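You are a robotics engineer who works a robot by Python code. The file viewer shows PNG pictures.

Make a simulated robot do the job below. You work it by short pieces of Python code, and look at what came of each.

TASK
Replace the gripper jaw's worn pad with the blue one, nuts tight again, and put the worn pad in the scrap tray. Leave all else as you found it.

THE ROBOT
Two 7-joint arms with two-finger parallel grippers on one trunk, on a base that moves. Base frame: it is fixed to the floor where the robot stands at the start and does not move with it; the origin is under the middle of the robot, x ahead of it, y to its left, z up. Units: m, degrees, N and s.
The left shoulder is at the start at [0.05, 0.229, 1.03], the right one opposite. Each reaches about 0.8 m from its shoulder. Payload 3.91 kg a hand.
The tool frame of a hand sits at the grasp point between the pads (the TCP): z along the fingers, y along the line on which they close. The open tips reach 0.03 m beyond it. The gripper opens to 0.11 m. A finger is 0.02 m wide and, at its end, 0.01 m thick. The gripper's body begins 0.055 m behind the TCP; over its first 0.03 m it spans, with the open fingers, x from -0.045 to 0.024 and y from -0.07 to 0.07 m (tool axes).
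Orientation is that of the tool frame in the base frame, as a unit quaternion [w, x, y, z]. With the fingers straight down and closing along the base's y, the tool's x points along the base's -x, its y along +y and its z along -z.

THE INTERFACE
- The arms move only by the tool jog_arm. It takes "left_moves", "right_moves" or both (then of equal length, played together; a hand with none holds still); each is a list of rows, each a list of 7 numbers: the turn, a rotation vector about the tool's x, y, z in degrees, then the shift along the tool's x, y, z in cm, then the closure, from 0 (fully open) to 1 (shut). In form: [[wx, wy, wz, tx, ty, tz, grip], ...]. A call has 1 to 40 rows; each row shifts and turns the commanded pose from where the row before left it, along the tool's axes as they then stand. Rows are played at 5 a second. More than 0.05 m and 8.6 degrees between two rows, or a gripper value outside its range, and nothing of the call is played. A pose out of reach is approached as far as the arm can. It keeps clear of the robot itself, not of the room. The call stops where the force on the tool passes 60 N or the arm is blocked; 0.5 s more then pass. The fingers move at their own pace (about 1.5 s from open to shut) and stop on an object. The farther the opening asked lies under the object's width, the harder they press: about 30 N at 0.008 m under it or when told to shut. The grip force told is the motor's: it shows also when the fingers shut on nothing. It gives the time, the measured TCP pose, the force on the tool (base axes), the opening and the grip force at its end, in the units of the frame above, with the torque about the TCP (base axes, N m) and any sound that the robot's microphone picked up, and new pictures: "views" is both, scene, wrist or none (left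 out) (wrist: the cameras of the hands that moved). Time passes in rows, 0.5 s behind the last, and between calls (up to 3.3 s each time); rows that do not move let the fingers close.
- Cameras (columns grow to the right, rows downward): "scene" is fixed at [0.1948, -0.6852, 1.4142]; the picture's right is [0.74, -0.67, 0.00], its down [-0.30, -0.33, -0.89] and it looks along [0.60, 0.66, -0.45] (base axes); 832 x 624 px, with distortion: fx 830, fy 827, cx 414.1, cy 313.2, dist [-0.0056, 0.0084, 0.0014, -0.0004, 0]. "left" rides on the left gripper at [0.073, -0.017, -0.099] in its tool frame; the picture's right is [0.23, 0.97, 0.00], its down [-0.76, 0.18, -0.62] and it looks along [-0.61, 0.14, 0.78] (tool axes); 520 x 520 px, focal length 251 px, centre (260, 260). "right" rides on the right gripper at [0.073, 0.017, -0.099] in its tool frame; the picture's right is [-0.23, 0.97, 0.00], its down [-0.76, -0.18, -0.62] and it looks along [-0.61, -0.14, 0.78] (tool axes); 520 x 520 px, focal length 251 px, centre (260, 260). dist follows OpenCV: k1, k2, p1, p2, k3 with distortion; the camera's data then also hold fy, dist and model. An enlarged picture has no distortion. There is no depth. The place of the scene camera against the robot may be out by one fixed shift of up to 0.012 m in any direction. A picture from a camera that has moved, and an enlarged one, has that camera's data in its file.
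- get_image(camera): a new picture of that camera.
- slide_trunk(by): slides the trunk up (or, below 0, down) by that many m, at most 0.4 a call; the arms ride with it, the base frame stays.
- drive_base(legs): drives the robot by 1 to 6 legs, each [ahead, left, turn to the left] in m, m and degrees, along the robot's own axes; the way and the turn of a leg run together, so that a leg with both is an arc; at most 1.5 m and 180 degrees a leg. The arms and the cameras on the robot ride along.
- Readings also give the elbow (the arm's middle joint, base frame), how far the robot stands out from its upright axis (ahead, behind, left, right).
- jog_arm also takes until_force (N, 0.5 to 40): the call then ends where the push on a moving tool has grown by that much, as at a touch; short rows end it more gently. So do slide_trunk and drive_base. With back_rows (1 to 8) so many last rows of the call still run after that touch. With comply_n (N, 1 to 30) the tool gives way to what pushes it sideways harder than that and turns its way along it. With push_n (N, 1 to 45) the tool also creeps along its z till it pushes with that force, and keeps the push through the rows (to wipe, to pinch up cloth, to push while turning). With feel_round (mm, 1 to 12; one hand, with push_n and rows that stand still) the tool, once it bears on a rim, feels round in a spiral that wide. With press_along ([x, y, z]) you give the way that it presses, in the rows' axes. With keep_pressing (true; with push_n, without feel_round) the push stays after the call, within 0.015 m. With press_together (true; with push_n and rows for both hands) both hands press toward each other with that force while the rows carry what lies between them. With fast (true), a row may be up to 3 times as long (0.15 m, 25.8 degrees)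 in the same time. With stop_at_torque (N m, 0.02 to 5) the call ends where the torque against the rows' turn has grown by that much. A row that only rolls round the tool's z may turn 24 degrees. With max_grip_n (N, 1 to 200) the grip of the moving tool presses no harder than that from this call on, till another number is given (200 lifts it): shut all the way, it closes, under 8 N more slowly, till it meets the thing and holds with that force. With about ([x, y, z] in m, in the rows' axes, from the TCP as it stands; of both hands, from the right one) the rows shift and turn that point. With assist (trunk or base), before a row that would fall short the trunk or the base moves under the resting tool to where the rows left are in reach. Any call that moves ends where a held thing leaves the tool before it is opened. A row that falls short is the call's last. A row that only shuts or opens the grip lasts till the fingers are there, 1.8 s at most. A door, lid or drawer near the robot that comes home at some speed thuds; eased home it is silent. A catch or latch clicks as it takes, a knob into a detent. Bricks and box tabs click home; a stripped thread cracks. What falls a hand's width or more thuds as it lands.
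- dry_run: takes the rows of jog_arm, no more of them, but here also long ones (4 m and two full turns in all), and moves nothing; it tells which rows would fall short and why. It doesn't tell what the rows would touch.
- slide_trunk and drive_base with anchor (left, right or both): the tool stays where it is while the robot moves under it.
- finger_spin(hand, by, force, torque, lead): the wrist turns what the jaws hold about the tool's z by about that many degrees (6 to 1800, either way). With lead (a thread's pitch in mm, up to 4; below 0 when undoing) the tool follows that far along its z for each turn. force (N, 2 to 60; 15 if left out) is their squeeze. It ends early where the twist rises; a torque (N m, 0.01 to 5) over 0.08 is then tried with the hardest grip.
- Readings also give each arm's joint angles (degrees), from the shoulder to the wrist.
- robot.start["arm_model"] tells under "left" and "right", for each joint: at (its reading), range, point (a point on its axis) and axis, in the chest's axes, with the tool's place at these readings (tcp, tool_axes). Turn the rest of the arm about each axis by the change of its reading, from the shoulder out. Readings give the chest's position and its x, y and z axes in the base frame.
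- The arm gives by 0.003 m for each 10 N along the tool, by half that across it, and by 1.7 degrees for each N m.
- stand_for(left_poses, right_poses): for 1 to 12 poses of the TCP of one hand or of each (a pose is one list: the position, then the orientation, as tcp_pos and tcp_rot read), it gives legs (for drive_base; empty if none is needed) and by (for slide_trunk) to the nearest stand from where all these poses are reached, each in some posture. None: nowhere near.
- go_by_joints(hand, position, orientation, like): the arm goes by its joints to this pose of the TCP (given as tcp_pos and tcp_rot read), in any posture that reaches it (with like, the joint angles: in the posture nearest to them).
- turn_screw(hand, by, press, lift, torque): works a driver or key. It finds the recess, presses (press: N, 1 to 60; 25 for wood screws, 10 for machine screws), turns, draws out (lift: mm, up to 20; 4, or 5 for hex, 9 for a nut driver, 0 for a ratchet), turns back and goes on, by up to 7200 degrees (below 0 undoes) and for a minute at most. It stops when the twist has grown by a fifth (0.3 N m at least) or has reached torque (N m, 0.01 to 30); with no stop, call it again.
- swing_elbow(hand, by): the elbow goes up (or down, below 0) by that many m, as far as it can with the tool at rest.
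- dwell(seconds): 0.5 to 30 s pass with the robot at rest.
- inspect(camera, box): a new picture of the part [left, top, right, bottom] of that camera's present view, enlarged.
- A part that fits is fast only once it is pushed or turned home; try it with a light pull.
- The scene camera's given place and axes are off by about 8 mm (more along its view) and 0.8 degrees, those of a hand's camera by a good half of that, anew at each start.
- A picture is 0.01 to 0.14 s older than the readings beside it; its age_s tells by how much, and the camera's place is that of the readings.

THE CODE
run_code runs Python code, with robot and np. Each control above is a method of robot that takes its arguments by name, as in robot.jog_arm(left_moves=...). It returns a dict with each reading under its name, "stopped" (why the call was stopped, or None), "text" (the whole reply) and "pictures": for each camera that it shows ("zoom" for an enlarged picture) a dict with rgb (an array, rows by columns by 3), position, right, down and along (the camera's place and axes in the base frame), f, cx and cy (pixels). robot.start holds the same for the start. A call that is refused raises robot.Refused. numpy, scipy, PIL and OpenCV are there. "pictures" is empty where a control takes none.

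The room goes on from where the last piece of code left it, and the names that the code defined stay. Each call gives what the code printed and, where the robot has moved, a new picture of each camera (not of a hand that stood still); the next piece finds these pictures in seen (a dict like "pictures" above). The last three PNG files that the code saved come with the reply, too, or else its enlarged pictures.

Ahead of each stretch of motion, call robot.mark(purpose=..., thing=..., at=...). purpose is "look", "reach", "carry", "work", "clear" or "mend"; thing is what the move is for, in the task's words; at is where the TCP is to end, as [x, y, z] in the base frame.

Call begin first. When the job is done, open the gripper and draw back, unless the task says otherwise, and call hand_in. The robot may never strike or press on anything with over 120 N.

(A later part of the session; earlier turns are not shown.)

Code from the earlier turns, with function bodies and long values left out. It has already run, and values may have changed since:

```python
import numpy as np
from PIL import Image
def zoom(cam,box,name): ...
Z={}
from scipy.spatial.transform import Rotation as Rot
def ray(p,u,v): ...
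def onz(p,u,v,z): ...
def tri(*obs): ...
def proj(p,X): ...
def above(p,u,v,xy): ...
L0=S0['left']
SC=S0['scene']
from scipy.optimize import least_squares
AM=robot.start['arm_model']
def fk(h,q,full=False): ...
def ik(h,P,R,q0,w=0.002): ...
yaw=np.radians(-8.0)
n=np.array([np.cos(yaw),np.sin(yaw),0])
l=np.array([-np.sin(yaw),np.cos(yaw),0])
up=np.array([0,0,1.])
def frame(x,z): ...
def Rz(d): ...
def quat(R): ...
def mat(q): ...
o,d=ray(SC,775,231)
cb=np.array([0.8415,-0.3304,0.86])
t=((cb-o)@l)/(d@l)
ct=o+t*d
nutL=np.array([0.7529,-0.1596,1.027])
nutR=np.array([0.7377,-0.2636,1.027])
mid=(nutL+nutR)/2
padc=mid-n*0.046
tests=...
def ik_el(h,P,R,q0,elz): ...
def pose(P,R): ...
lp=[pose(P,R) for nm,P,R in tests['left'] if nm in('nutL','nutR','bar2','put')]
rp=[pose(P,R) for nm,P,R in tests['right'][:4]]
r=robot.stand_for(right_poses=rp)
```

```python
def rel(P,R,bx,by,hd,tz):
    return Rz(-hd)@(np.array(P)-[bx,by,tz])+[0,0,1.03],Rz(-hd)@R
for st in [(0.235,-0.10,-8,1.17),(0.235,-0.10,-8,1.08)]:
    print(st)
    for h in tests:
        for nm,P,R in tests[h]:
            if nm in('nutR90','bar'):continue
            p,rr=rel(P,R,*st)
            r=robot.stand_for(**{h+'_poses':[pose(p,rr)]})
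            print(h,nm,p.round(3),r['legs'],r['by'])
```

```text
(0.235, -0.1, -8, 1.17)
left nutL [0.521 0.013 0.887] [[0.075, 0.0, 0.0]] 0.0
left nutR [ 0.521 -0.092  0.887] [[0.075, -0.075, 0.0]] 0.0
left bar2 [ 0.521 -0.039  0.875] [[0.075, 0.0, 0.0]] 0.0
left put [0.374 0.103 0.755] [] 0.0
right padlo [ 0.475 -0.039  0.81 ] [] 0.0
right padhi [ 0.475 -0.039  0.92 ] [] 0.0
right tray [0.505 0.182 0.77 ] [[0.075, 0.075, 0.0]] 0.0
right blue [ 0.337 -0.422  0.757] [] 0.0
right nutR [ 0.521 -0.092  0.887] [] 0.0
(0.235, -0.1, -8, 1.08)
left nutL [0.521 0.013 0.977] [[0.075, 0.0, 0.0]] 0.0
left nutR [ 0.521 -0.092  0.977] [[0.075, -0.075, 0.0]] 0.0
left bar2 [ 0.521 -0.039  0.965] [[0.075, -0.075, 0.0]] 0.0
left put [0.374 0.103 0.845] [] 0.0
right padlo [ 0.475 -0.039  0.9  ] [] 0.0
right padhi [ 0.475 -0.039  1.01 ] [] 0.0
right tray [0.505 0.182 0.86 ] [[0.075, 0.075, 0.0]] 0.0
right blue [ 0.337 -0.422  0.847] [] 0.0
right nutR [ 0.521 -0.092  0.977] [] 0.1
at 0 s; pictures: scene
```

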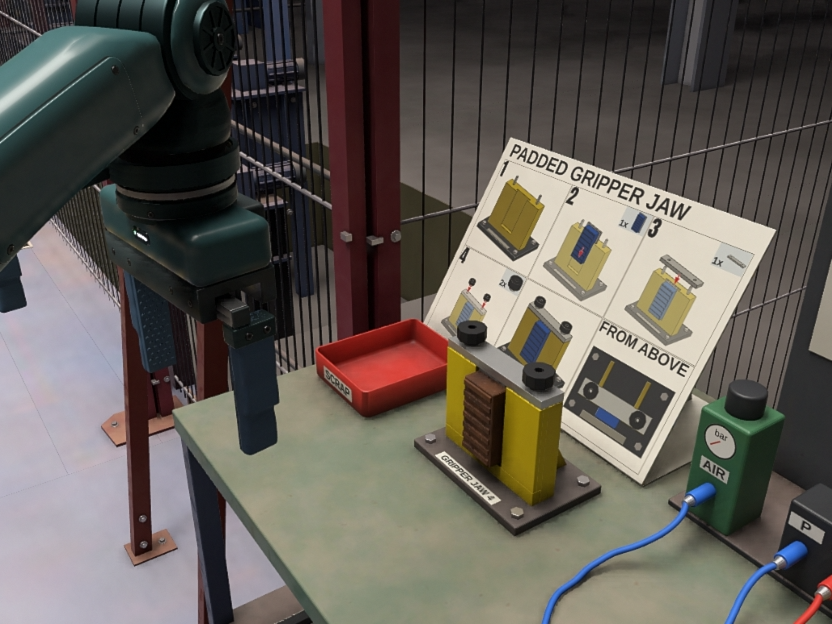

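```python
ST={'r':robot.start}
def cur(h):
    r=ST['r'];return np.array(r[h+'_tcp_pos']),mat(r[h+'_tcp_rot'])
def row(P0,R0,P1,R1,g):
    w=np.degrees(Rot.from_matrix(R0.T@R1).as_rotvec());t=R0.T@(np.array(P1)-P0)*100
    return [float(x) for x in w]+[float(x) for x in t]+[float(g)]
def line(P0,R0,P1,R1,g0,g1=None,step=0.02,astep=6,nmin=1):
    if g1 is None:g1=g0
    rv=Rot.from_matrix(R0.T@R1).as_rotvec()
    N=int(max(nmin,np.ceil(np.linalg.norm(P1-P0)/step),np.ceil(np.degrees(np.linalg.norm(rv))/astep)))
    return [(P0+(P1-P0)*k/N,R0@Rot.from_rotvec(rv*k/N).as_matrix(),g0+(g1-g0)*k/N) for k in range(1,N+1)]
def rows(P0,R0,path):
    out=[]
    for P,R,g in path:
        out.append(row(P0,R0,P,R,g));P0,R0=P,R
    return out
for st in [(0.235,-0.10,-8,1.17),(0.25,-0.13,-8,1.13)]:
  print(st)
  for nm,P,R in tests['left']:
    if nm in('nutR90','bar','put'):continue
    p,rr=rel(P,R,*st);P0,R0_=cur('left')
    r=robot.dry_run(left_moves=rows(P0,R0_,line(P0,R0_,p,rr,0,step=0.03)))
    print(nm,r['text'])
```

```text
(0.235, -0.1, -8, 1.17)
nutL every row is in reach
nutR every row is in reach
bar2 every row is in reach
(0.25, -0.13, -8, 1.13)
nutL every row is in reach
nutR every row is in reach
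bar2 every row is in reach
at 0 s; pictures: scene
```

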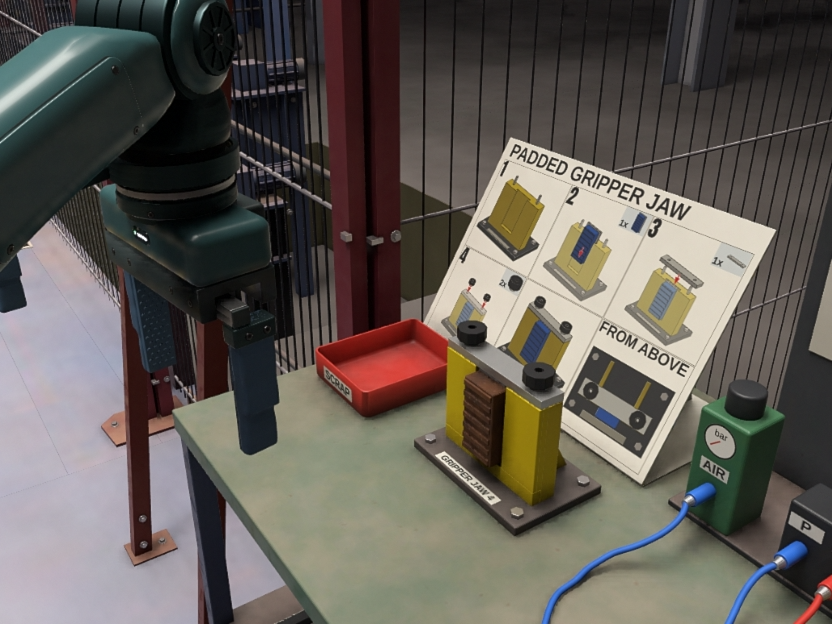

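```python
st=(0.24,-0.11,-8,1.15)
for ext in [0.02,0.04]:
    p,rr=rel(nutR+ext*np.array([.8,-.6,0]),frame(-n,-up),*st);P0,R0_=cur('left')
    print(ext,robot.dry_run(left_moves=rows(P0,R0_,line(P0,R0_,p,rr,0,step=0.03)))['text'])
P0,R0_=cur('right')
seq=[(np.array([0.62,-0.36,1.15]),frame(-l,-up)),(np.array([0.62,-0.36,1.1]),frame(n,-up+0.3*n)),(np.array([0.64,-0.30,1.0]),frame(up,n+0.5*l)),(tests['right'][0][1],tests['right'][0][2]),(tests['right'][1][1],tests['right'][1][2]),(np.array([0.68,-0.08,1.04]),frame(up+n,n+0.3*l-up)),(tests['right'][2][1],tests['right'][2][2])]
for sgn in [1,-1]:
    seq[0]=(seq[0][0],frame(sgn*l,-up))
    path=[rel(P,R,*st)+(0,) for P,R in seq]
    print(sgn,robot.dry_run(right_moves=rows(P0,R0_,path))['text'])
```

```text
0.02 every row is in reach
0.04 every row is in reach
1 right hand would fall short: row 3, 4, 5, 6, 7 (row 3: joint 4 at its end (1 is at the shoulder); short by 0.062 m and 40.0 degrees; another posture of the arm reaches the last pose; with assist the robot looks for a place from which the rows are in reach)
-1 right hand would fall short: row 1, 2, 3, 4, 5, 6, 7 (row 1: joint 6, 7 at its end (1 is at the shoulder); short by 0.077 m and 41.0 degrees; another posture of the arm reaches the last pose; with assist the robot looks for a place from which the rows are in reach)
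at 0 s; pictures: scene
```

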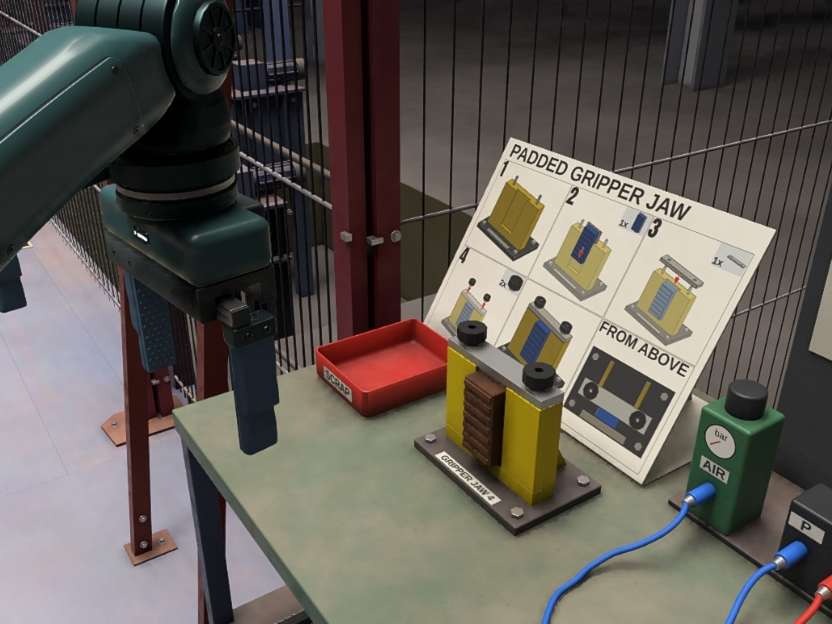

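```python
def toC(P,R,st): 
    bx,by,hd,tz=st;return Rz(-hd)@(np.array(P)-[bx,by,tz]),Rz(-hd)@R
def toW(P,R,st):
    bx,by,hd,tz=st;return Rz(hd)@np.array(P)+[bx,by,tz],Rz(hd)@R
def simpath(h,q,seq,st,show=True):
    rg=np.array(AM[h]['range']);mid=rg.mean(1);hw=(rg[:,1]-rg[:,0])/2
    P0,R0=toW(*fk(h,q),st)
    for nm,P,R in seq:
        worst=0
        for p,r,_ in line(P0,R0,P,R,0,step=0.03,astep=10):
            pc,rc=toC(p,r,st);qp=q.copy()
            def f(x):
                pp,rr=fk(h,x)
                return np.r_[(pp-pc)*100,Rot.from_matrix(rr@rc.T).as_rotvec()*20,(x-qp)*0.003,0.08*((x-mid)/hw)**4]
            q=least_squares(f,np.clip(q,rg[:,0]+.1,rg[:,1]-.1),bounds=(rg[:,0],rg[:,1]),max_nfev=40).x
            pp,rr,pts=fk(h,q,True);worst=max(worst,np.linalg.norm(pp-pc)+.1*np.linalg.norm(Rot.from_matrix(rr@rc.T).as_rotvec()))
        if show:print(nm,q.round(0),round(worst,4),toW(pts[3],np.eye(3),st)[0].round(2))
        P0,R0=P,R
    return q
st=(0.24,-0.11,-8,1.15)
dW=np.array([np.cos(np.radians(35)),np.sin(np.radians(35)),0])
PwC=np.array([0.30,-0.30,-0.15])+0.19*dW;RwC=frame(up,dW)
for q0 in [[50,50,-90,120,-20,-50,-80]]:
    qw,e,el=ik_el('right',PwC,RwC,np.array(q0,float),-0.10);print(qw.round(0),e,el)
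bl=np.array([.62,.78,0])
seq=[('pre',np.r_[(padc-0.03*n)[:2],0.95],frame(up,n)),('lo',np.r_[padc[:2],0.95],frame(up,n)),('hi',np.r_[padc[:2],1.06],frame(up,n)),
('via',np.array([0.70,-0.08,1.05]),frame(up+n,n+0.3*l-up)),('tray',np.array([0.755,0.02,0.91]),frame(n,[.15,.05,-1])),('up',np.array([0.70,-0.02,1.05]),frame(n,[.15,.05,-1])),
('via2',np.array([0.60,-0.35,1.05]),frame(-l,-up)),('blue',np.array([.51,-.565,.897]),frame(-bl,-up)),('blue_up',np.array([.52,-.55,1.0]),frame(-bl,-up)),('via3',np.array([0.66,-0.38,1.07]),frame(-l+up,n-up+0.3*l)),('hi',np.r_[padc[:2],1.06],frame(up,n)),('lo',np.r_[padc[:2],0.95],frame(up,n))]
q=simpath('right',qw,seq,st)
print('joint-linear path');qs=np.array(AM['right']['at'])
for t in np.linspace(0,1,9):
    p,r,pts=fk('right',qs+(qw-qs)*t,True);print(p.round(2),r[:,2].round(2),pts[3].round(2))
```

```text
[ 19.  72. -46. 129. -55. -18. -64.] 1.6916875697655543e-12 [ 0.0999 -0.5188 -0.1   ]
pre [  22.   19.  -69.  119.  -57.  -77. -108.] 0.0 [ 0.37 -0.44  0.88]
lo [  25.   18.  -66.  115.  -54.  -74. -107.] 0.0 [ 0.38 -0.44  0.88]
hi [  34.   13.  -60.  125.  -41.  -83. -125.] 0.0 [ 0.43 -0.42  0.9 ]
via [  47.  -14.  -49.  108.    1. -110. -131.] 0.0 [ 0.49 -0.29  0.96]
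tray [  82.  -23.  -89.   44.   77.  -79. -112.] 0.0077 [ 0.55 -0.24  1.11]
up [  99.  -11.  -85.   68.   90.  -91. -100.] 0.0 [ 0.56 -0.31  1.2 ]
via2 [113.  50. -99. 117. 107. -91. -24.] 0.0 [ 0.42 -0.59  1.23]
blue [  95.   91. -108.  120.   84.  -79.  -30.] 0.0 [ 0.23 -0.65  1.15]
blue_up [103.  89. -95. 121.  94. -97. -27.] 0.0 [ 0.24 -0.65  1.15]
via3 [101.  69. -91. 134.  63. -65. -63.] 0.0 [ 0.35 -0.64  1.18]
hi [  99.   15. -117.  125.    1. -108.  -64.] 0.0 [ 0.55 -0.45  1.19]
lo [  80.   14. -121.  115.  -17. -107.  -63.] 0.0 [ 0.54 -0.44  1.09]
joint-linear path
[ 0.38 -0.29  0.14] [ 0.  0. -1.] [ 0.13 -0.42  0.23]
[ 0.41 -0.33  0.09] [ 0.15  0.15 -0.98] [ 0.11 -0.45  0.21]
[ 0.44 -0.36  0.04] [ 0.3   0.29 -0.91] [ 0.09 -0.49  0.17]
[ 0.45 -0.37 -0.01] [ 0.44  0.4  -0.81] [ 0.08 -0.51  0.13]
[ 0.47 -0.37 -0.06] [ 0.56  0.49 -0.67] [ 0.07 -0.53  0.09]
[ 0.47 -0.34 -0.1 ] [ 0.65  0.55 -0.51] [ 0.07 -0.54  0.04]
[ 0.48 -0.3  -0.13] [ 0.73  0.59 -0.34] [ 0.07 -0.54 -0.01]
[ 0.47 -0.25 -0.15] [ 0.78  0.6  -0.16] [ 0.08 -0.53 -0.06]
[ 0.46 -0.19 -0.15] [0.82 0.57 0.  ] [ 0.1  -0.52 -0.1 ]
at 0 s; pictures: none, as the robot has not moved
```

```python
def margin(h,P,R,q0,st):
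    rg=np.array(AM[h]['range'],float);rg[3,0]=15
    pc,rc=toC(P,R,st)
    def f(x):
        pp,rr=fk(h,x)
        m=np.minimum(x-rg[:,0],rg[:,1]-x)
        return np.r_[(pp-pc)*300,Rot.from_matrix(rr@rc.T).as_rotvec()*60,0.1*np.exp(-m/12)]
    x=least_squares(f,np.array(q0,float),max_nfev=60).x
    pp,rr=fk(h,x)
    return round(float(np.min(np.minimum(x-rg[:,0],rg[:,1]-x))) if np.linalg.norm(pp-pc)<0.002 else -99)
for st in [(0.24,-0.11,-8,1.17),(0.245,-0.08,-8,1.17),(0.255,-0.08,-8,1.17),(0.24,-0.11,-3,1.17),(0.24,-0.09,-5,1.17),(0.25,-0.09,-5,1.17),(0.25,-0.09,-8,1.12)]:
    corners=[Rz(st[2])@np.array([0.2,s*0.28,0])+[st[0],st[1],0] for s in(1,-1)]
    print(st,'clear',round(0.512-max(c_@n for c_ in corners),3),
     'nutR',margin('left',nutR,frame(-n,-up),[105,-9,-98,52,-72,91,-119],st),
     'tray',margin('right',np.array([0.755,0.015,0.91]),frame(n,[.15,.08,-1]),[82,-18,-80,47,68,-81,-112],st),
     'hi',margin('right',np.r_[padc[:2],1.06],frame(up,n),[80,26,-96,125,-12,-100,-87],st),
     'lo',margin('right',np.r_[padc[:2],0.95],frame(up,n),[80,14,-121,115,-17,-107,-63],st))
```

```text
(0.24, -0.11, -8, 1.17) clear 0.059 nutR 16 tray -1 hi 20 lo 19
(0.245, -0.08, -8, 1.17) clear 0.058 nutR 9 tray 7 hi 16 lo 19
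(0.255, -0.08, -8, 1.17) clear 0.048 nutR 10 tray 8 hi 14 lo 22
(0.24, -0.11, -3, 1.17) clear 0.035 nutR 7 tray 8 hi 16 lo 23
(0.24, -0.09, -5, 1.17) clear 0.047 nutR 5 tray 9 hi 16 lo 22
(0.25, -0.09, -5, 1.17) clear 0.038 nutR 7 tray 10 hi 14 lo 23
(0.25, -0.09, -8, 1.12) clear 0.052 nutR 11 tray 6 hi 13 lo 17
at 0 s; pictures: none, as the robot has not moved
```

```python
st=(0.25,-0.09,-8,1.17)
dW=np.array([np.cos(np.radians(32)),np.sin(np.radians(32)),0])
PwC=np.array([0.29,-0.28,-0.15])+0.19*dW;RwC=frame(up,dW)
for elz in [-0.06,-0.02,0.02]:
    qw,e,el=ik_el('right',PwC,RwC,np.array([80,55,-110,130,0,-50,-60],float),elz);print(qw.round(0),round(e,4),el,PwC,toW(PwC,RwC,st)[0])
qw,e,el=ik_el('right',PwC,RwC,np.array([80,55,-110,130,0,-50,-60],float),-0.02)
for t in np.linspace(0,1,9):
    p,r,pts=fk('right',qs+(qw-qs)*t,True);print(p.round(2),r[:,2].round(2),pts[3].round(2))
q=simpath('right',qw,seq,st)
```

```text
[ 54.  74. -86. 131. -54. -33. -60.] 0.0 [ 0.1353 -0.5216 -0.06  ] [ 0.4511 -0.1793 -0.15  ] [ 0.6718 -0.3304  1.02  ]
[  85.   72. -120.  131.  -57.  -40.  -51.] 0.0 [ 0.161  -0.5184 -0.02  ] [ 0.4511 -0.1793 -0.15  ] [ 0.6718 -0.3304  1.02  ]
[ 105.   66. -143.  131.  -59.  -49.  -44.] 0.0 [ 0.1886 -0.5063  0.02  ] [ 0.4511 -0.1793 -0.15  ] [ 0.6718 -0.3304  1.02  ]
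[ 0.38 -0.29  0.14] [ 0.  0. -1.] [ 0.13 -0.42  0.23]
[ 0.41 -0.36  0.1 ] [ 0.23  0.13 -0.96] [ 0.08 -0.46  0.21]
[ 0.42 -0.42  0.05] [ 0.44  0.23 -0.87] [ 0.04 -0.49  0.17]
[ 0.44 -0.45 -0.01] [ 0.61  0.31 -0.73] [ 0.02 -0.51  0.12]
[ 0.46 -0.43 -0.07] [ 0.73  0.37 -0.57] [ 0.02 -0.53  0.07]
[ 0.48 -0.38 -0.12] [ 0.81  0.43 -0.4 ] [ 0.04 -0.54  0.02]
[ 0.49 -0.31 -0.14] [ 0.84  0.48 -0.24] [ 0.07 -0.54 -0.01]
[ 0.48 -0.24 -0.15] [ 0.85  0.51 -0.1 ] [ 0.12 -0.53 -0.02]
[ 0.45 -0.18 -0.15] [0.85 0.53 0.  ] [ 0.16 -0.52 -0.02]
pre [  54.   26. -103.  120.  -42. -100.  -84.] 0.0 [ 0.48 -0.47  1.  ]
lo [ 54.  26. -99. 116. -40. -95. -83.] 0.0 [ 0.48 -0.47  1.  ]
hi [  58.   26.  -85.  128.  -30.  -98. -100.] 0.0 [ 0.49 -0.48  1.02]
via [  61.    2.  -63.  113.   21. -106. -108.] 0.0 [ 0.54 -0.36  1.03]
tray [  70.  -21.  -72.   49.   54.  -88. -115.] 0.0 [ 0.55 -0.23  1.08]
up [ 89.  -8. -76.  76.  78. -99. -98.] 0.0 [ 0.58 -0.31  1.17]
via2 [105.  55. -93. 120. 102. -93. -25.] 0.0 [ 0.42 -0.59  1.22]
blue [  88.   93. -104.  117.   82.  -75.  -34.] 0.0 [ 0.23 -0.63  1.17]
blue_up [ 95.  92. -91. 120.  92. -94. -32.] 0.0 [ 0.23 -0.63  1.17]
via3 [ 94.  74. -87. 135.  61. -62. -67.] 0.0 [ 0.33 -0.63  1.18]
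hi [  88.   22. -113.  128.  -10. -108.  -72.] 0.0 [ 0.54 -0.46  1.15]
lo [  69.   22. -115.  116.  -29. -103.  -71.] 0.0 [ 0.52 -0.46  1.06]
at 0 s; pictures: none, as the robot has not moved
```

```python
dW=np.array([np.cos(np.radians(38)),np.sin(np.radians(38)),0])
PwC=np.array([0.265,-0.30,-0.17])+0.19*dW;RwC=frame(up,dW)
qw,e,el=ik_el('right',PwC,RwC,np.array([80,65,-110,130,-50,-40,-60],float),-0.05);print(qw.round(0),e,el)
def show(r,keys=None):
    ST['r']=r
    print(r['text'])
robot.mark(purpose='reach',thing='worn pad',at=[float(PwC[0]),float(PwC[1]),1.0])
r=robot.slide_trunk(by=0.14);ST['r']=r
print(r['chest position'],r['stopped'])
r=robot.go_by_joints(hand='right',position=[float(x) for x in PwC+np.array(r['chest position'])],orientation=quat(RwC),like=[float(x) for x in qw]);show(r)
def relnow(P,R,st):
    p,rr=toC(P,R,st);return p+np.array(ST['r']['chest position']),rr
P0,R0_=cur('right')
path=[relnow(P,R,st)+(0,) for nm,P,R in seq]
print(robot.dry_run(right_moves=rows(P0,R0_,path))['text'])
```

```text
[ 51.  79. -89. 132. -75. -30. -43.] 6.004556617132189e-14 [ 0.1119 -0.5293 -0.05  ]
[0.0001, -0.0005, 1.1693] None
clock: 6.4
left_tcp_pos: [0.3511, 0.0262, 1.2903]
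left_tcp_rot: [0.001, 0.0, 1.0, 0.0]
left_wrist_force: [-0.3, 0.0, 0.0]
left_wrist_torque: [-0.02, -0.02, 0.03]
left_grip_width: 0.11
left_gripper_force: 0.0
left_joint angles: [123.4, 14.6, -72.7, 84.6, -56.9, 115.4, -97.2]
left_elbow: [0.3033, 0.2884, 1.3407]
right_tcp_pos: [0.4153, -0.1833, 0.999]
right_tcp_rot: [-0.23, 0.669, 0.229, 0.668]
right_wrist_force: [-0.3, 0.4, 0.9]
right_wrist_torque: [-0.03, -0.01, 0.02]
right_grip_width: 0.11
right_gripper_force: 0.0
right_joint angles: [46.3, 78.9, -84.0, 132.5, -74.6, -29.1, -43.8]
right_elbow: [0.1093, -0.5299, 1.1161]
trunk travel left (down, up): [-0.39, 0.113]
robot x, y, heading: [-0.0015, -0.0043, 0.0]
stands out: [0.479, 0.295, 0.355, 0.592]
chest position: [0.0, -0.0004, 1.1688]
chest axes: [[1.0, 0.0, 0.0001], [0.0, 1.0, 0.0], [-0.0001, 0.0, 1.0]]
right hand would fall short: row 7, 8 (row 7: the arm would meet the other arm; short by 0.192 m and 50.0 degrees; another posture of the arm reaches the last pose; with assist the robot looks for a place from which the rows are in reach)
at 6 s; pictures: scene, right, left
```

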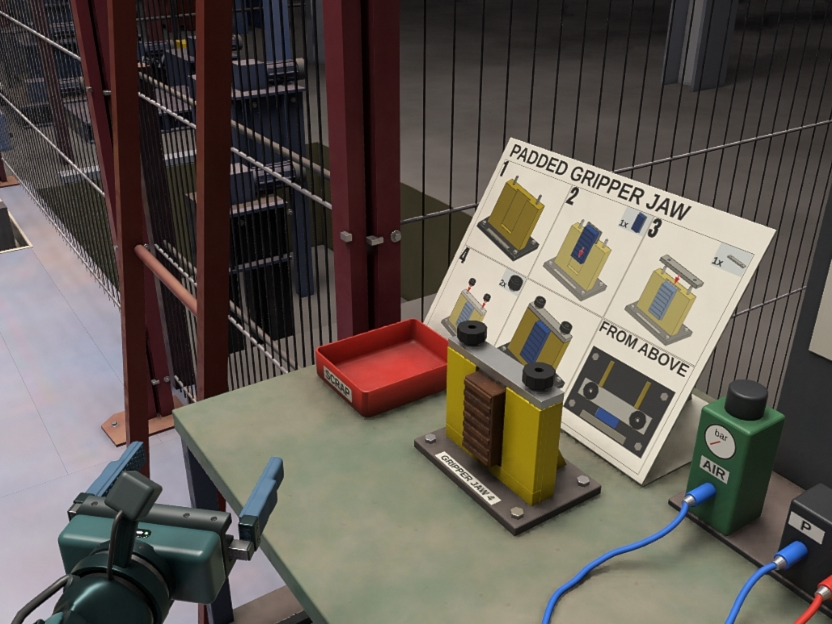

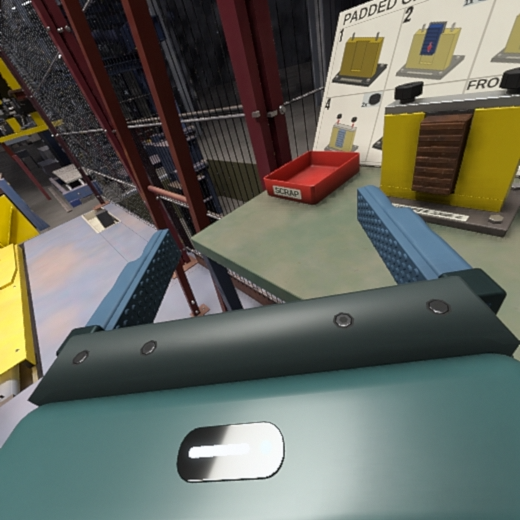

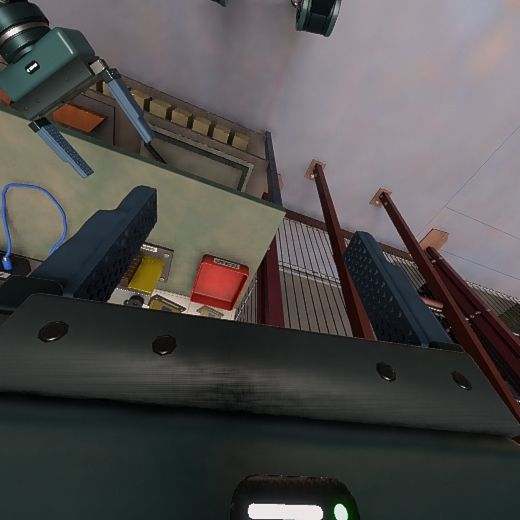

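```python
def snap(key,cam,box,name=None):
    r=robot.inspect(camera=cam, box=box)
    p=dict(r['pictures']['zoom'])
    p['cam']=cam
    if cam!='scene':
        p['tcp']=cur(cam)
    Z[key]=p
    if name: Image.fromarray(p['rgb']).save(name)
    return p
snap('rA','right',[375,75,520,235],'a.png')
snap('lA','left',[110,230,260,330],'b.png')
snap('sA','scene',[0,400,320,624],'c.png')
SEEN1=seen
```

```text
at 6 s; pictures: a.png, b.png, c.png
```

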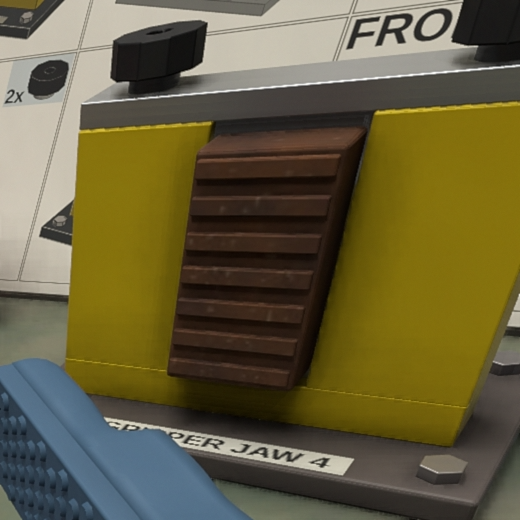

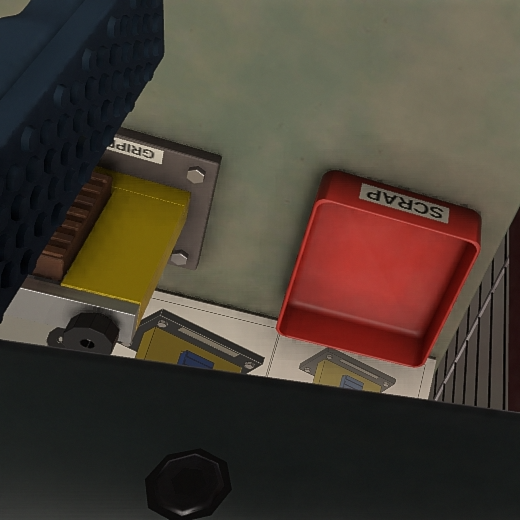

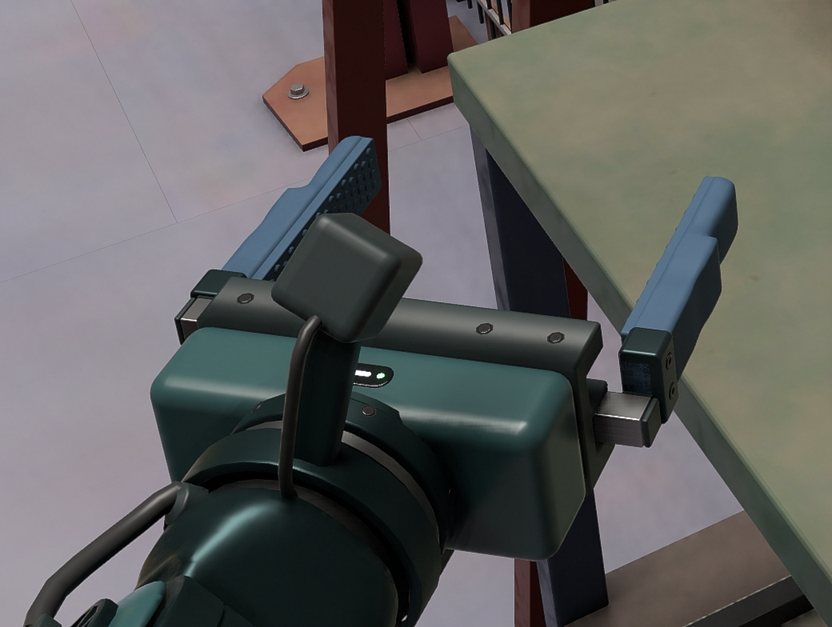

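```python
robot.mark(purpose='reach',thing='gripper jaw nuts',at=[0.60,-0.113,1.29])
r=robot.drive_base(legs=[[0.256,-0.072,-8.0]]);show(r)
```

```text
clock: 12.7
left_tcp_pos: [0.5642, -0.0952, 1.2906]
left_tcp_rot: [0.001, 0.063, 0.998, 0.0]
left_wrist_force: [-0.3, -0.6, -1.5]
left_wrist_torque: [0.02, -0.01, 0.04]
left_grip_width: 0.11
left_gripper_force: 0.0
left_joint angles: [123.4, 14.6, -72.7, 84.6, -56.9, 115.4, -97.2]
left_elbow: [0.547, 0.17, 1.3413]
right_tcp_pos: [0.6026, -0.3121, 0.9996]
right_tcp_rot: [-0.188, 0.682, 0.189, 0.681]
right_wrist_force: [0.1, -0.4, 0.3]
right_wrist_torque: [0.02, -0.02, 0.0]
right_grip_width: 0.11
right_gripper_force: 0.2
right_joint angles: [46.2, 79.0, -83.9, 132.4, -74.9, -29.1, -43.7]
right_elbow: [0.2539, -0.6177, 1.1153]
trunk travel left (down, up): [-0.389, 0.114]
robot x, y, heading: [0.2174, -0.0762, -7.2]
stands out: [0.479, 0.295, 0.355, 0.592]
chest position: [0.2148, -0.0789, 1.1688]
chest axes: [[0.9922, -0.1247, 0.0], [0.1247, 0.9922, 0.0], [0.0, 0.0, 1.0]]
stops so far: 1
stopped in leg 1: the robot was blocked (the scanner: something stands in the base's way); the commanded pose is now the measured one
at 13 s; pictures: scene, right, left
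```

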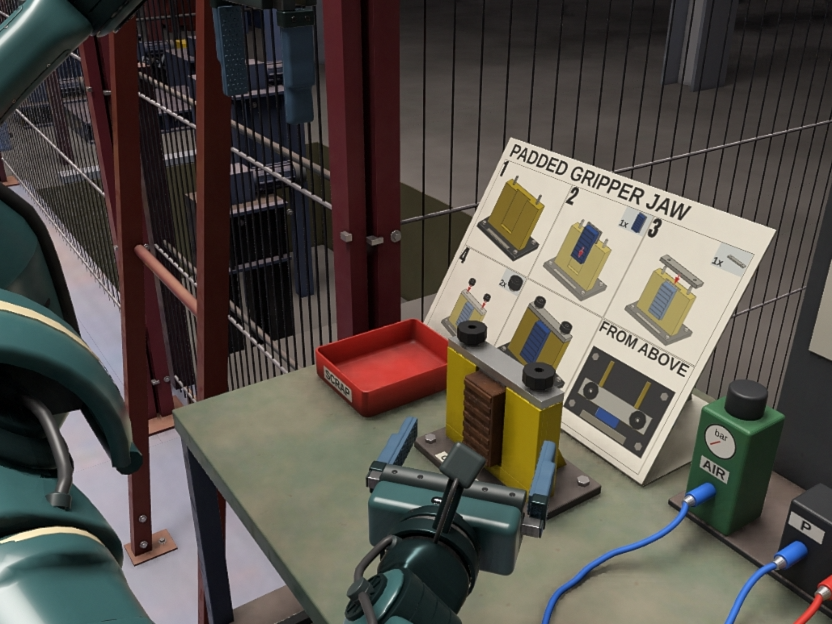

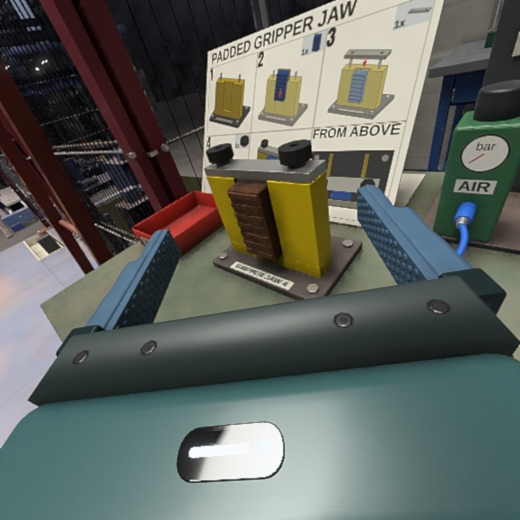

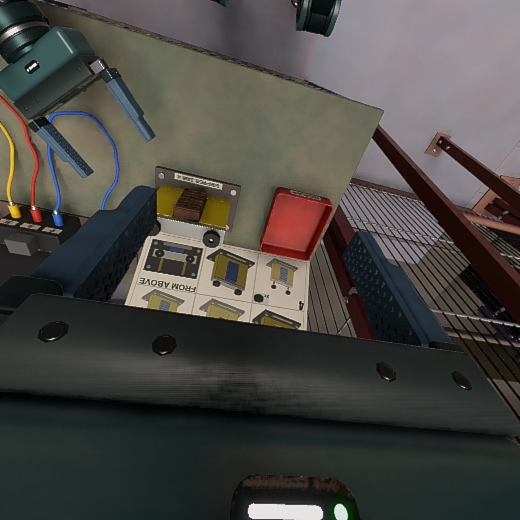

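```python
SEEN2=seen
st=(0.2148,-0.0789,-7.2,1.1688)
for nm,P,R in tests['left']:
    if nm in('nutR90','bar','put'):continue
    P0,R0_=cur('left')
    print(nm,robot.dry_run(left_moves=rows(P0,R0_,line(P0,R0_,P,R,0,step=0.03)))['text'])
print('nutR',margin('left',nutR,frame(-n,-up),[105,-9,-98,52,-72,91,-119],st),'bar',margin('left',mid,frame(-l,-up),[105,-9,-98,52,-72,91,-30],st))
P0,R0_=cur('right')
print(robot.dry_run(right_moves=rows(P0,R0_,[(P,R,0) for nm,P,R in seq[:6]]))['text'])
snap('rB','right',[195,130,365,300],'a.png')
snap('lB','left',[145,155,250,260],'b.png')
snap('lB2','left',[250,175,345,270],'c.png')
```

```text
nutL every row is in reach
nutR every row is in reach
bar2 every row is in reach
nutR 1 bar 15
every row is in reach
at 13 s; pictures: scene, a.png, b.png, c.png
```

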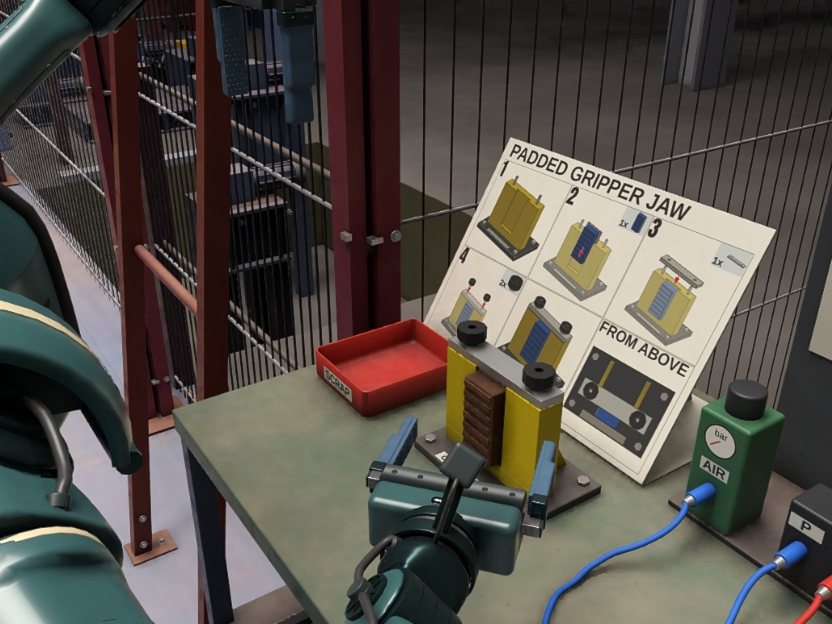

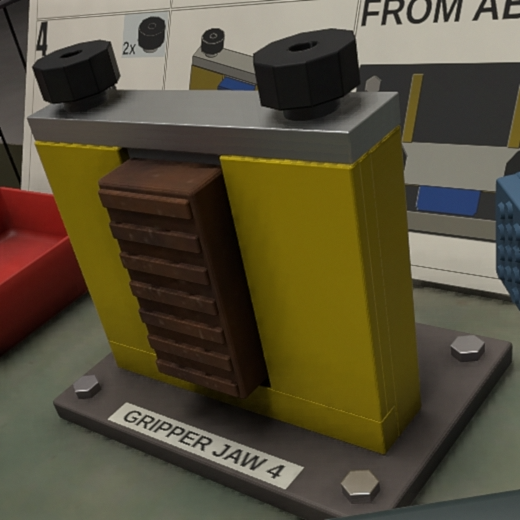

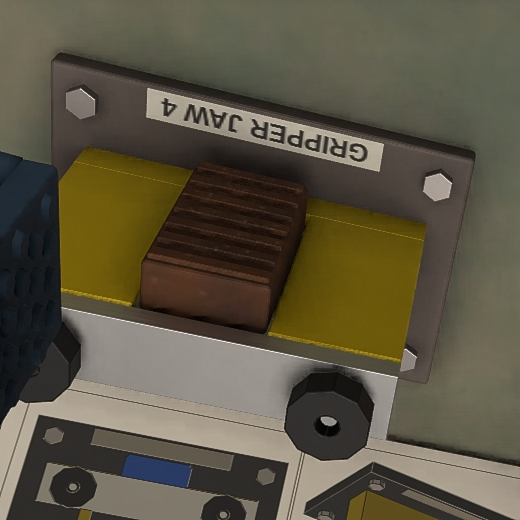

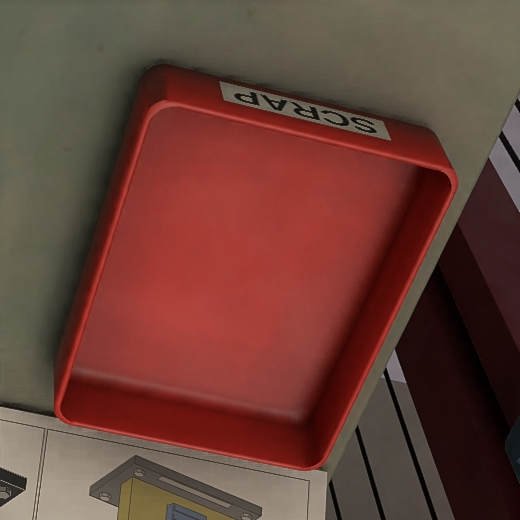

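```python
for k,cm in dict(b='scene',c3='scene',r1='right',l1='left',r2='right').items(): Z[k]['cam']=cm
OBS={
'b':dict(boltFL=(182,358),boltFR=(408,552),boltBR=(580,469),labFL=(194,405),labBL=(218,395),labFR=(343,537),labBR=(368,525),botFL=(222,355),botFR=(447,539),botBR=(503,513)),
'c3':dict(barFL=(80,168),barFR=(631,545),barBR=(767,491),topFL=(77,217),topFR=(626,599),nutL=(220,100),nutR=(617,357),SL=(246,337),SR=(426,462)),
'rA':dict(barFL=(80,103),topFL=(79,130),SL=(213,123),SR=(374,112),nutL=(160,31),botFR=(454,446),boltFR=(441,464),labBR=(354,457),labFR=(341,477)),
'rB':dict(barFL=(28,117),barFR=(348,131),barBR=(398,92),topFL=(36,142),topFR=(351,165),SL=(121,148),SR=(220,156),nutL=(75,54),nutR=(305,46),botFL=(119,367),botFR=(385,454),botBR=(421,411),boltFL=(86,383),boltFR=(360,483),boltBR=(467,344),labBL=(124,403),labFL=(107,420),labBR=(304,467),labFR=(286,490)),
'lB':dict(boltFR=(80,103),boltFL=(438,187),labFR=(147,88),labBR=(147,117),labFL=(383,143),labBL=(381,171),botFR=(84,148),botFL=(427,224),topFL=(402,361),barFL=(398,376),barBL=(387,440),SR=(133,304),SL=(271,334),nutL=(328,423)),
'lA':dict(boltFL=(196,175),barFL=(134,316),barBL=(130,347),nutL=(88,344),labFL=(164,150),labBL=(161,164),botFL=(191,192)),
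'r1':dict(boltFL=(446,203),boltFR=(82,226),labFL=(385,181),labFR=(142,197),labBR=(143,220),labBL=(382,205),botFR=(86,255),botFL=(436,233)),
'l1':dict(boltFL=(151,221))}
CAL={c:np.zeros(6) for c in('scene','left','right')}
def fix(p,cal=None):
    cal=(cal or CAL)[p['cam']]
    A=np.c_[p['right'],p['down'],p['along']]
    U,_,Vt=np.linalg.svd(A);A=U@Vt
    A2=A@Rot.from_rotvec(cal[3:]).as_matrix()
    q=dict(p);q['position']=np.array(p['position'])+A@cal[:3];q['right'],q['down'],q['along']=A2.T
    return q
# the fixture in its own axes: origin mid of body top, a=back, b=left
PN=['x','y','z','yaw','L','T','H','bar','sw','ns','nh','na','bx','by','bz','bx2','lx1','lx2','ly']
P0v=np.array([0.745,-0.21,0.984,np.radians(-8),0.146,0.028,0.115,0.010,0.046,0.105,0.03,0,-0.035,0.075,0.005,0.05,-0.045,-0.033,0.05])
def model(v):
    d=dict(zip(PN,v));L=d['L']/2;T=d['T']/2;H=d['H']
    m=dict(barFL=(-T,L,d['bar']),barFR=(-T,-L,d['bar']),barBR=(T,-L,d['bar']),barBL=(T,L,d['bar']),topFL=(-T,L,0),topFR=(-T,-L,0),topBL=(T,L,0),topBR=(T,-L,0),SL=(-T,d['sw']/2,0),SR=(-T,-d['sw']/2,0),
      nutL=(d['na'],d['ns']/2,d['nh']),nutR=(d['na'],-d['ns']/2,d['nh']),botFL=(-T,L,-H),botFR=(-T,-L,-H),botBR=(T,-L,-H),
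      boltFL=(d['bx'],d['by'],-H+d['bz']),boltFR=(d['bx'],-d['by'],-H+d['bz']),boltBR=(d['bx2'],-d['by'],-H+d['bz']),boltBL=(d['bx2'],d['by'],-H+d['bz']),
      labFL=(d['lx1'],d['ly'],-H+.0005),labFR=(d['lx1'],-d['ly'],-H+.0005),labBL=(d['lx2'],d['ly'],-H+.0005),labBR=(d['lx2'],-d['ly'],-H+.0005))
    R=Rz(np.degrees(d['yaw']));o=np.array(v[:3])
    return {k:o+R@np.array(x) for k,x in m.items()}
EXTRA=[]
def ba(verbose=True):
    global CAL,FX,FV
    def unpack(x): return x[:len(PN)],{c:x[len(PN)+6*i:len(PN)+6*i+6] for i,c in enumerate(('scene','left','right'))}
    def f(x,det=False):
        v,cal=unpack(x);M=model(v);res=[];D=[]
        for k,o in OBS.items():
            p=fix(Z[k],cal)
            for nm,uv in o.items():
                X=M[nm];e=proj(p,X)-uv;dist=np.linalg.norm(X-p['position'])
                s=np.hypot(1.5,0.0004*p['f']/dist)
                res+=list(e/s);D.append((k,nm,e.round(1)))
        for c in cal:
            s=(0.008,0.8) if c=='scene' else (0.003,0.35)
            res+=list(cal[c][:3]/s[0])+list(cal[c][3:]/np.radians(s[1]))
        for fn in EXTRA: res+=list(fn(M,cal,dict(zip(PN,v))))
        res+=list((v-P0v)/0.05)
        return D if det else np.array(res)
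    s=least_squares(f,np.r_[P0v,np.zeros(18)],x_scale=0.001,loss='soft_l1')
    v,CAL=unpack(s.x);FX=model(v);FV=dict(zip(PN,v))
    C=np.linalg.inv(s.jac.T@s.jac);sd=np.sqrt(np.diag(C))
    if verbose:
        print('cost',s.cost,len(s.fun))
        print({k:(round(float(a),4),round(float(b),4)) for k,a,b in zip(PN,v,sd)},'yaw',np.degrees(FV['yaw']))
        for c in CAL: print(c,CAL[c][:3]*1000,np.degrees(CAL[c][3:]))
        print([d for d in f(s.x,True) if np.abs(d[2]).max()>3.5])
        print('nutL',FX['nutL'],'nutR',FX['nutR'])
ba()
P0,R0_=cur('left')
for ext in [0,0.01,0.02]:
    print(ext,robot.dry_run(left_moves=rows(P0,R0_,line(P0,R0_,FX['nutR']+[0,0,0.05]+ext*np.array([.75,-.66,0]),frame(-n,-up),0,step=0.03)))['text'])
```

```text
cost 29.59550774481948 191
{'x': (0.7533, 0.0025), 'y': (-0.2127, 0.0008), 'z': (0.9777, 0.0022), 'yaw': (-0.1439, 0.0032), 'L': (0.1505, 0.0006), 'T': (0.0295, 0.0005), 'H': (0.1184, 0.0005), 'bar': (0.0105, 0.0003), 'sw': (0.0495, 0.0005), 'ns': (0.1065, 0.0007), 'nh': (0.0295, 0.0004), 'na': (0.0003, 0.0005), 'bx': (-0.0363, 0.0005), 'by': (0.0765, 0.0003), 'bz': (0.0047, 0.0005), 'bx2': (0.0552, 0.0009), 'lx1': (-0.0483, 0.0005), 'lx2': (-0.0351, 0.0005), 'ly': (0.0506, 0.0002)} yaw -8.243407997551493
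scene [  3.5164  -5.7227 -14.9649] [-0.5272  0.0785 -0.0559]
left [ 0.2739 -0.5666  3.3979] [-0.2087  0.5745  0.209 ]
right [ 0.0985  1.1327 -2.0073] [ 0.3036 -0.3301  0.2473]
[('rA', 'botFR', array([-3.7,  1.7]))]
nutL [ 0.7613 -0.1601  1.0072] nutR [ 0.746  -0.2655  1.0072]
0 left hand would fall short: row 12 (row 12: joint 2 at its end (1 is at the shoulder); short by 0.014 m and 0.0 degrees; no clear posture reaches the last pose from here; it does with the base 0.1 m ahead and 0.0 to the left; it does with the tool turned by [-12.0, -9.0, 0.0] degrees about the base axes; with assist the robot looks for a place from which the rows are in reach)
0.01 left hand would fall short: row 12 (row 12: joint 2 at its end (1 is at the shoulder); short by 0.029 m and 0.0 degrees; no clear posture reaches the last pose from here; it does with the base 0.1 m ahead and 0.0 to the left; it does with the tool turned by [-4.0, -30.0, 0.0] degrees about the base axes; with assist the robot looks for a place from which the rows are in reach)
0.02 left hand would fall short: row 11, 12 (row 11: joint 2 at its end (1 is at the shoulder); short by 0.014 m and 0.0 degrees; no clear posture reaches the last pose from here; it does with the base 0.1 m ahead and 0.0 to the left; it does with the tool turned by [-4.0, -30.0, 0.0] degrees about the base axes; with assist the robot looks for a place from which the rows are in reach)
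at 13 s; pictures: scene
```

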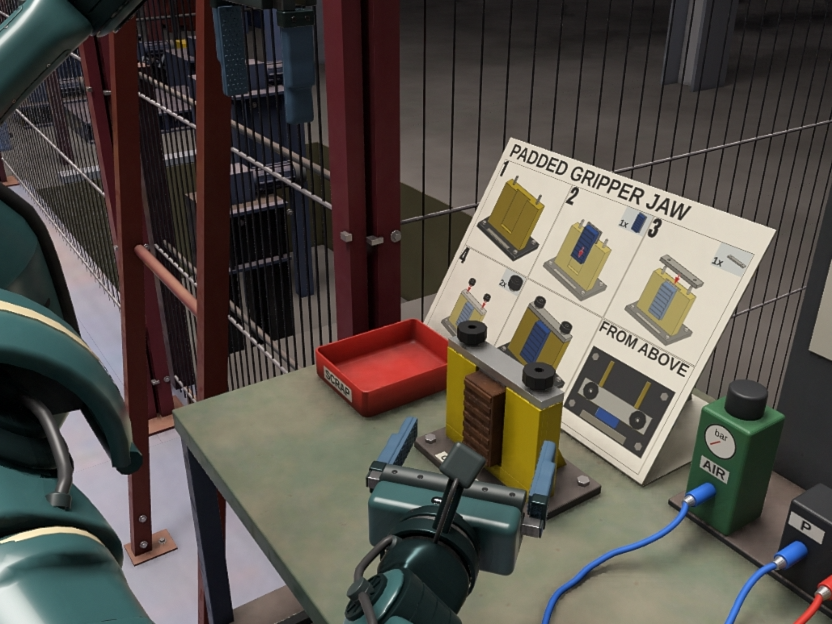

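```python
from scipy.interpolate import CubicSpline, PchipInterpolator
from scipy.spatial.transform import Slerp
def axes():
    global n,l
    y=FV['yaw'];n=np.array([np.cos(y),np.sin(y),0]);l=np.array([-np.sin(y),np.cos(y),0])
axes()
GR={'left':0.0,'right':0.0}
def gw(w): return float(np.clip(1-w/0.11,0,1))
def curve(h,way,step=0.035,astep=8.0,N=None,start=None):
    """way: list of (P,R,g); smooth path from the present pose"""
    P0,R0=start if start else cur(h)
    Ps=[P0]+[np.array(w[0],float) for w in way];Rs=[R0]+[w[1] for w in way];gs=[GR[h]]+[w[2] for w in way]
    d=[max(np.linalg.norm(Ps[i+1]-Ps[i])/step,np.degrees(Rot.from_matrix(Rs[i].T@Rs[i+1]).magnitude())/astep,0.3) for i in range(len(way))]
    s=np.r_[0,np.cumsum(d)]
    fp=PchipInterpolator(s,np.array(Ps));fr=Slerp(s,Rot.from_matrix(np.array(Rs)))
    n0=N or int(np.ceil(s[-1]))+1
    while True:
        w=np.ones(n0)
        if n0>=4: w[0]=0.6;w[-1]=0.45
        u=np.cumsum(w)/w.sum()*s[-1];u[-1]=s[-1]
        path=[(fp(x),fr(min(x,s[-1])).as_matrix(),float(np.interp(x,s,gs))) for x in u]
        rw=rows(P0,R0,path);a=np.array(rw)
        if N or (np.linalg.norm(a[:,:3],axis=1).max()<8.5 and np.linalg.norm(a[:,3:6],axis=1).max()<min(4.8,step*140)): return rw
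        n0+=1
def brief(r,hs=('left','right')):
    ST['r']=r
    print('t',r['clock'],'stopped:',r['stopped'])
    for h in hs:
        P,R=cur(h)
        print(h,P,'z',R[:,2].round(3),'x',R[:,0].round(3),'F',r[h+'_wrist_force'],'T',r[h+'_wrist_torque'],'w',r[h+'_grip_width'],r[h+'_gripper_force'],'q',r[h+'_joint angles'],'el',r[h+'_elbow'])
    std=('clock','left_','right_','trunk travel','robot x','stands out','chest ')
    for ln in r['text'].split('\n'):
        if not ln.startswith(std): print('  >',ln)
def go(left=None,right=None,dry=False,step=0.035,astep=8.0,**kw):
    a={}
    if left and right:
        N=max(len(curve('left',left,step,astep)),len(curve('right',right,step,astep)))
        a=dict(left_moves=curve('left',left,step,astep,N),right_moves=curve('right',right,step,astep,N))
    elif left: a=dict(left_moves=curve('left',left,step,astep))
    else: a=dict(right_moves=curve('right',right,step,astep))
    t=robot.dry_run(**a)['text']
    if dry or 'every row is in reach' not in t:
        print('DRY',len(list(a.values())[0]),t);return None
    r=robot.jog_arm(**a,**kw)
    for k,v in a.items(): GR[k[:-6]]=v[-1][6]
    brief(r,[k[:-6] for k in a]);return r
def mark(p,t,at): robot.mark(purpose=p,thing=t,at=[round(float(x),4) for x in at])
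RL=frame(-n,-up)
tgt=FX['nutL']+[0,0,0.055]
mark('reach','left nut',FX['nutL']+[0,0,0.015])
go(left=[(tgt+[-0.02,0.007,0.06],RL,gw(0.07)),(tgt,RL,gw(0.055))])
snap('lC','left',[130,110,330,310],'a.png')
snap('rC','right',[185,60,345,220],'b.png')
snap('sC','scene',[410,250,590,400],'c.png')
```

```text
t 15.0 stopped: None
left [ 0.7623 -0.161   1.0613] z [-0.006  0.002 -1.   ] x [-0.99   0.142  0.006] F [0.8, 0.4, 0.2] T [-0.02, 0.01, 0.01] w 0.0549 0.0 q [104.9, -0.8, -101.6, 51.2, -70.9, 90.7, -130.6] el [0.5881, 0.0818, 1.2418]
  > left joints allow a turn about the tool's z of: [40.0, -310.0]
  > stops so far: 1
at 15 s; pictures: scene, left, a.png, b.png, c.png
```

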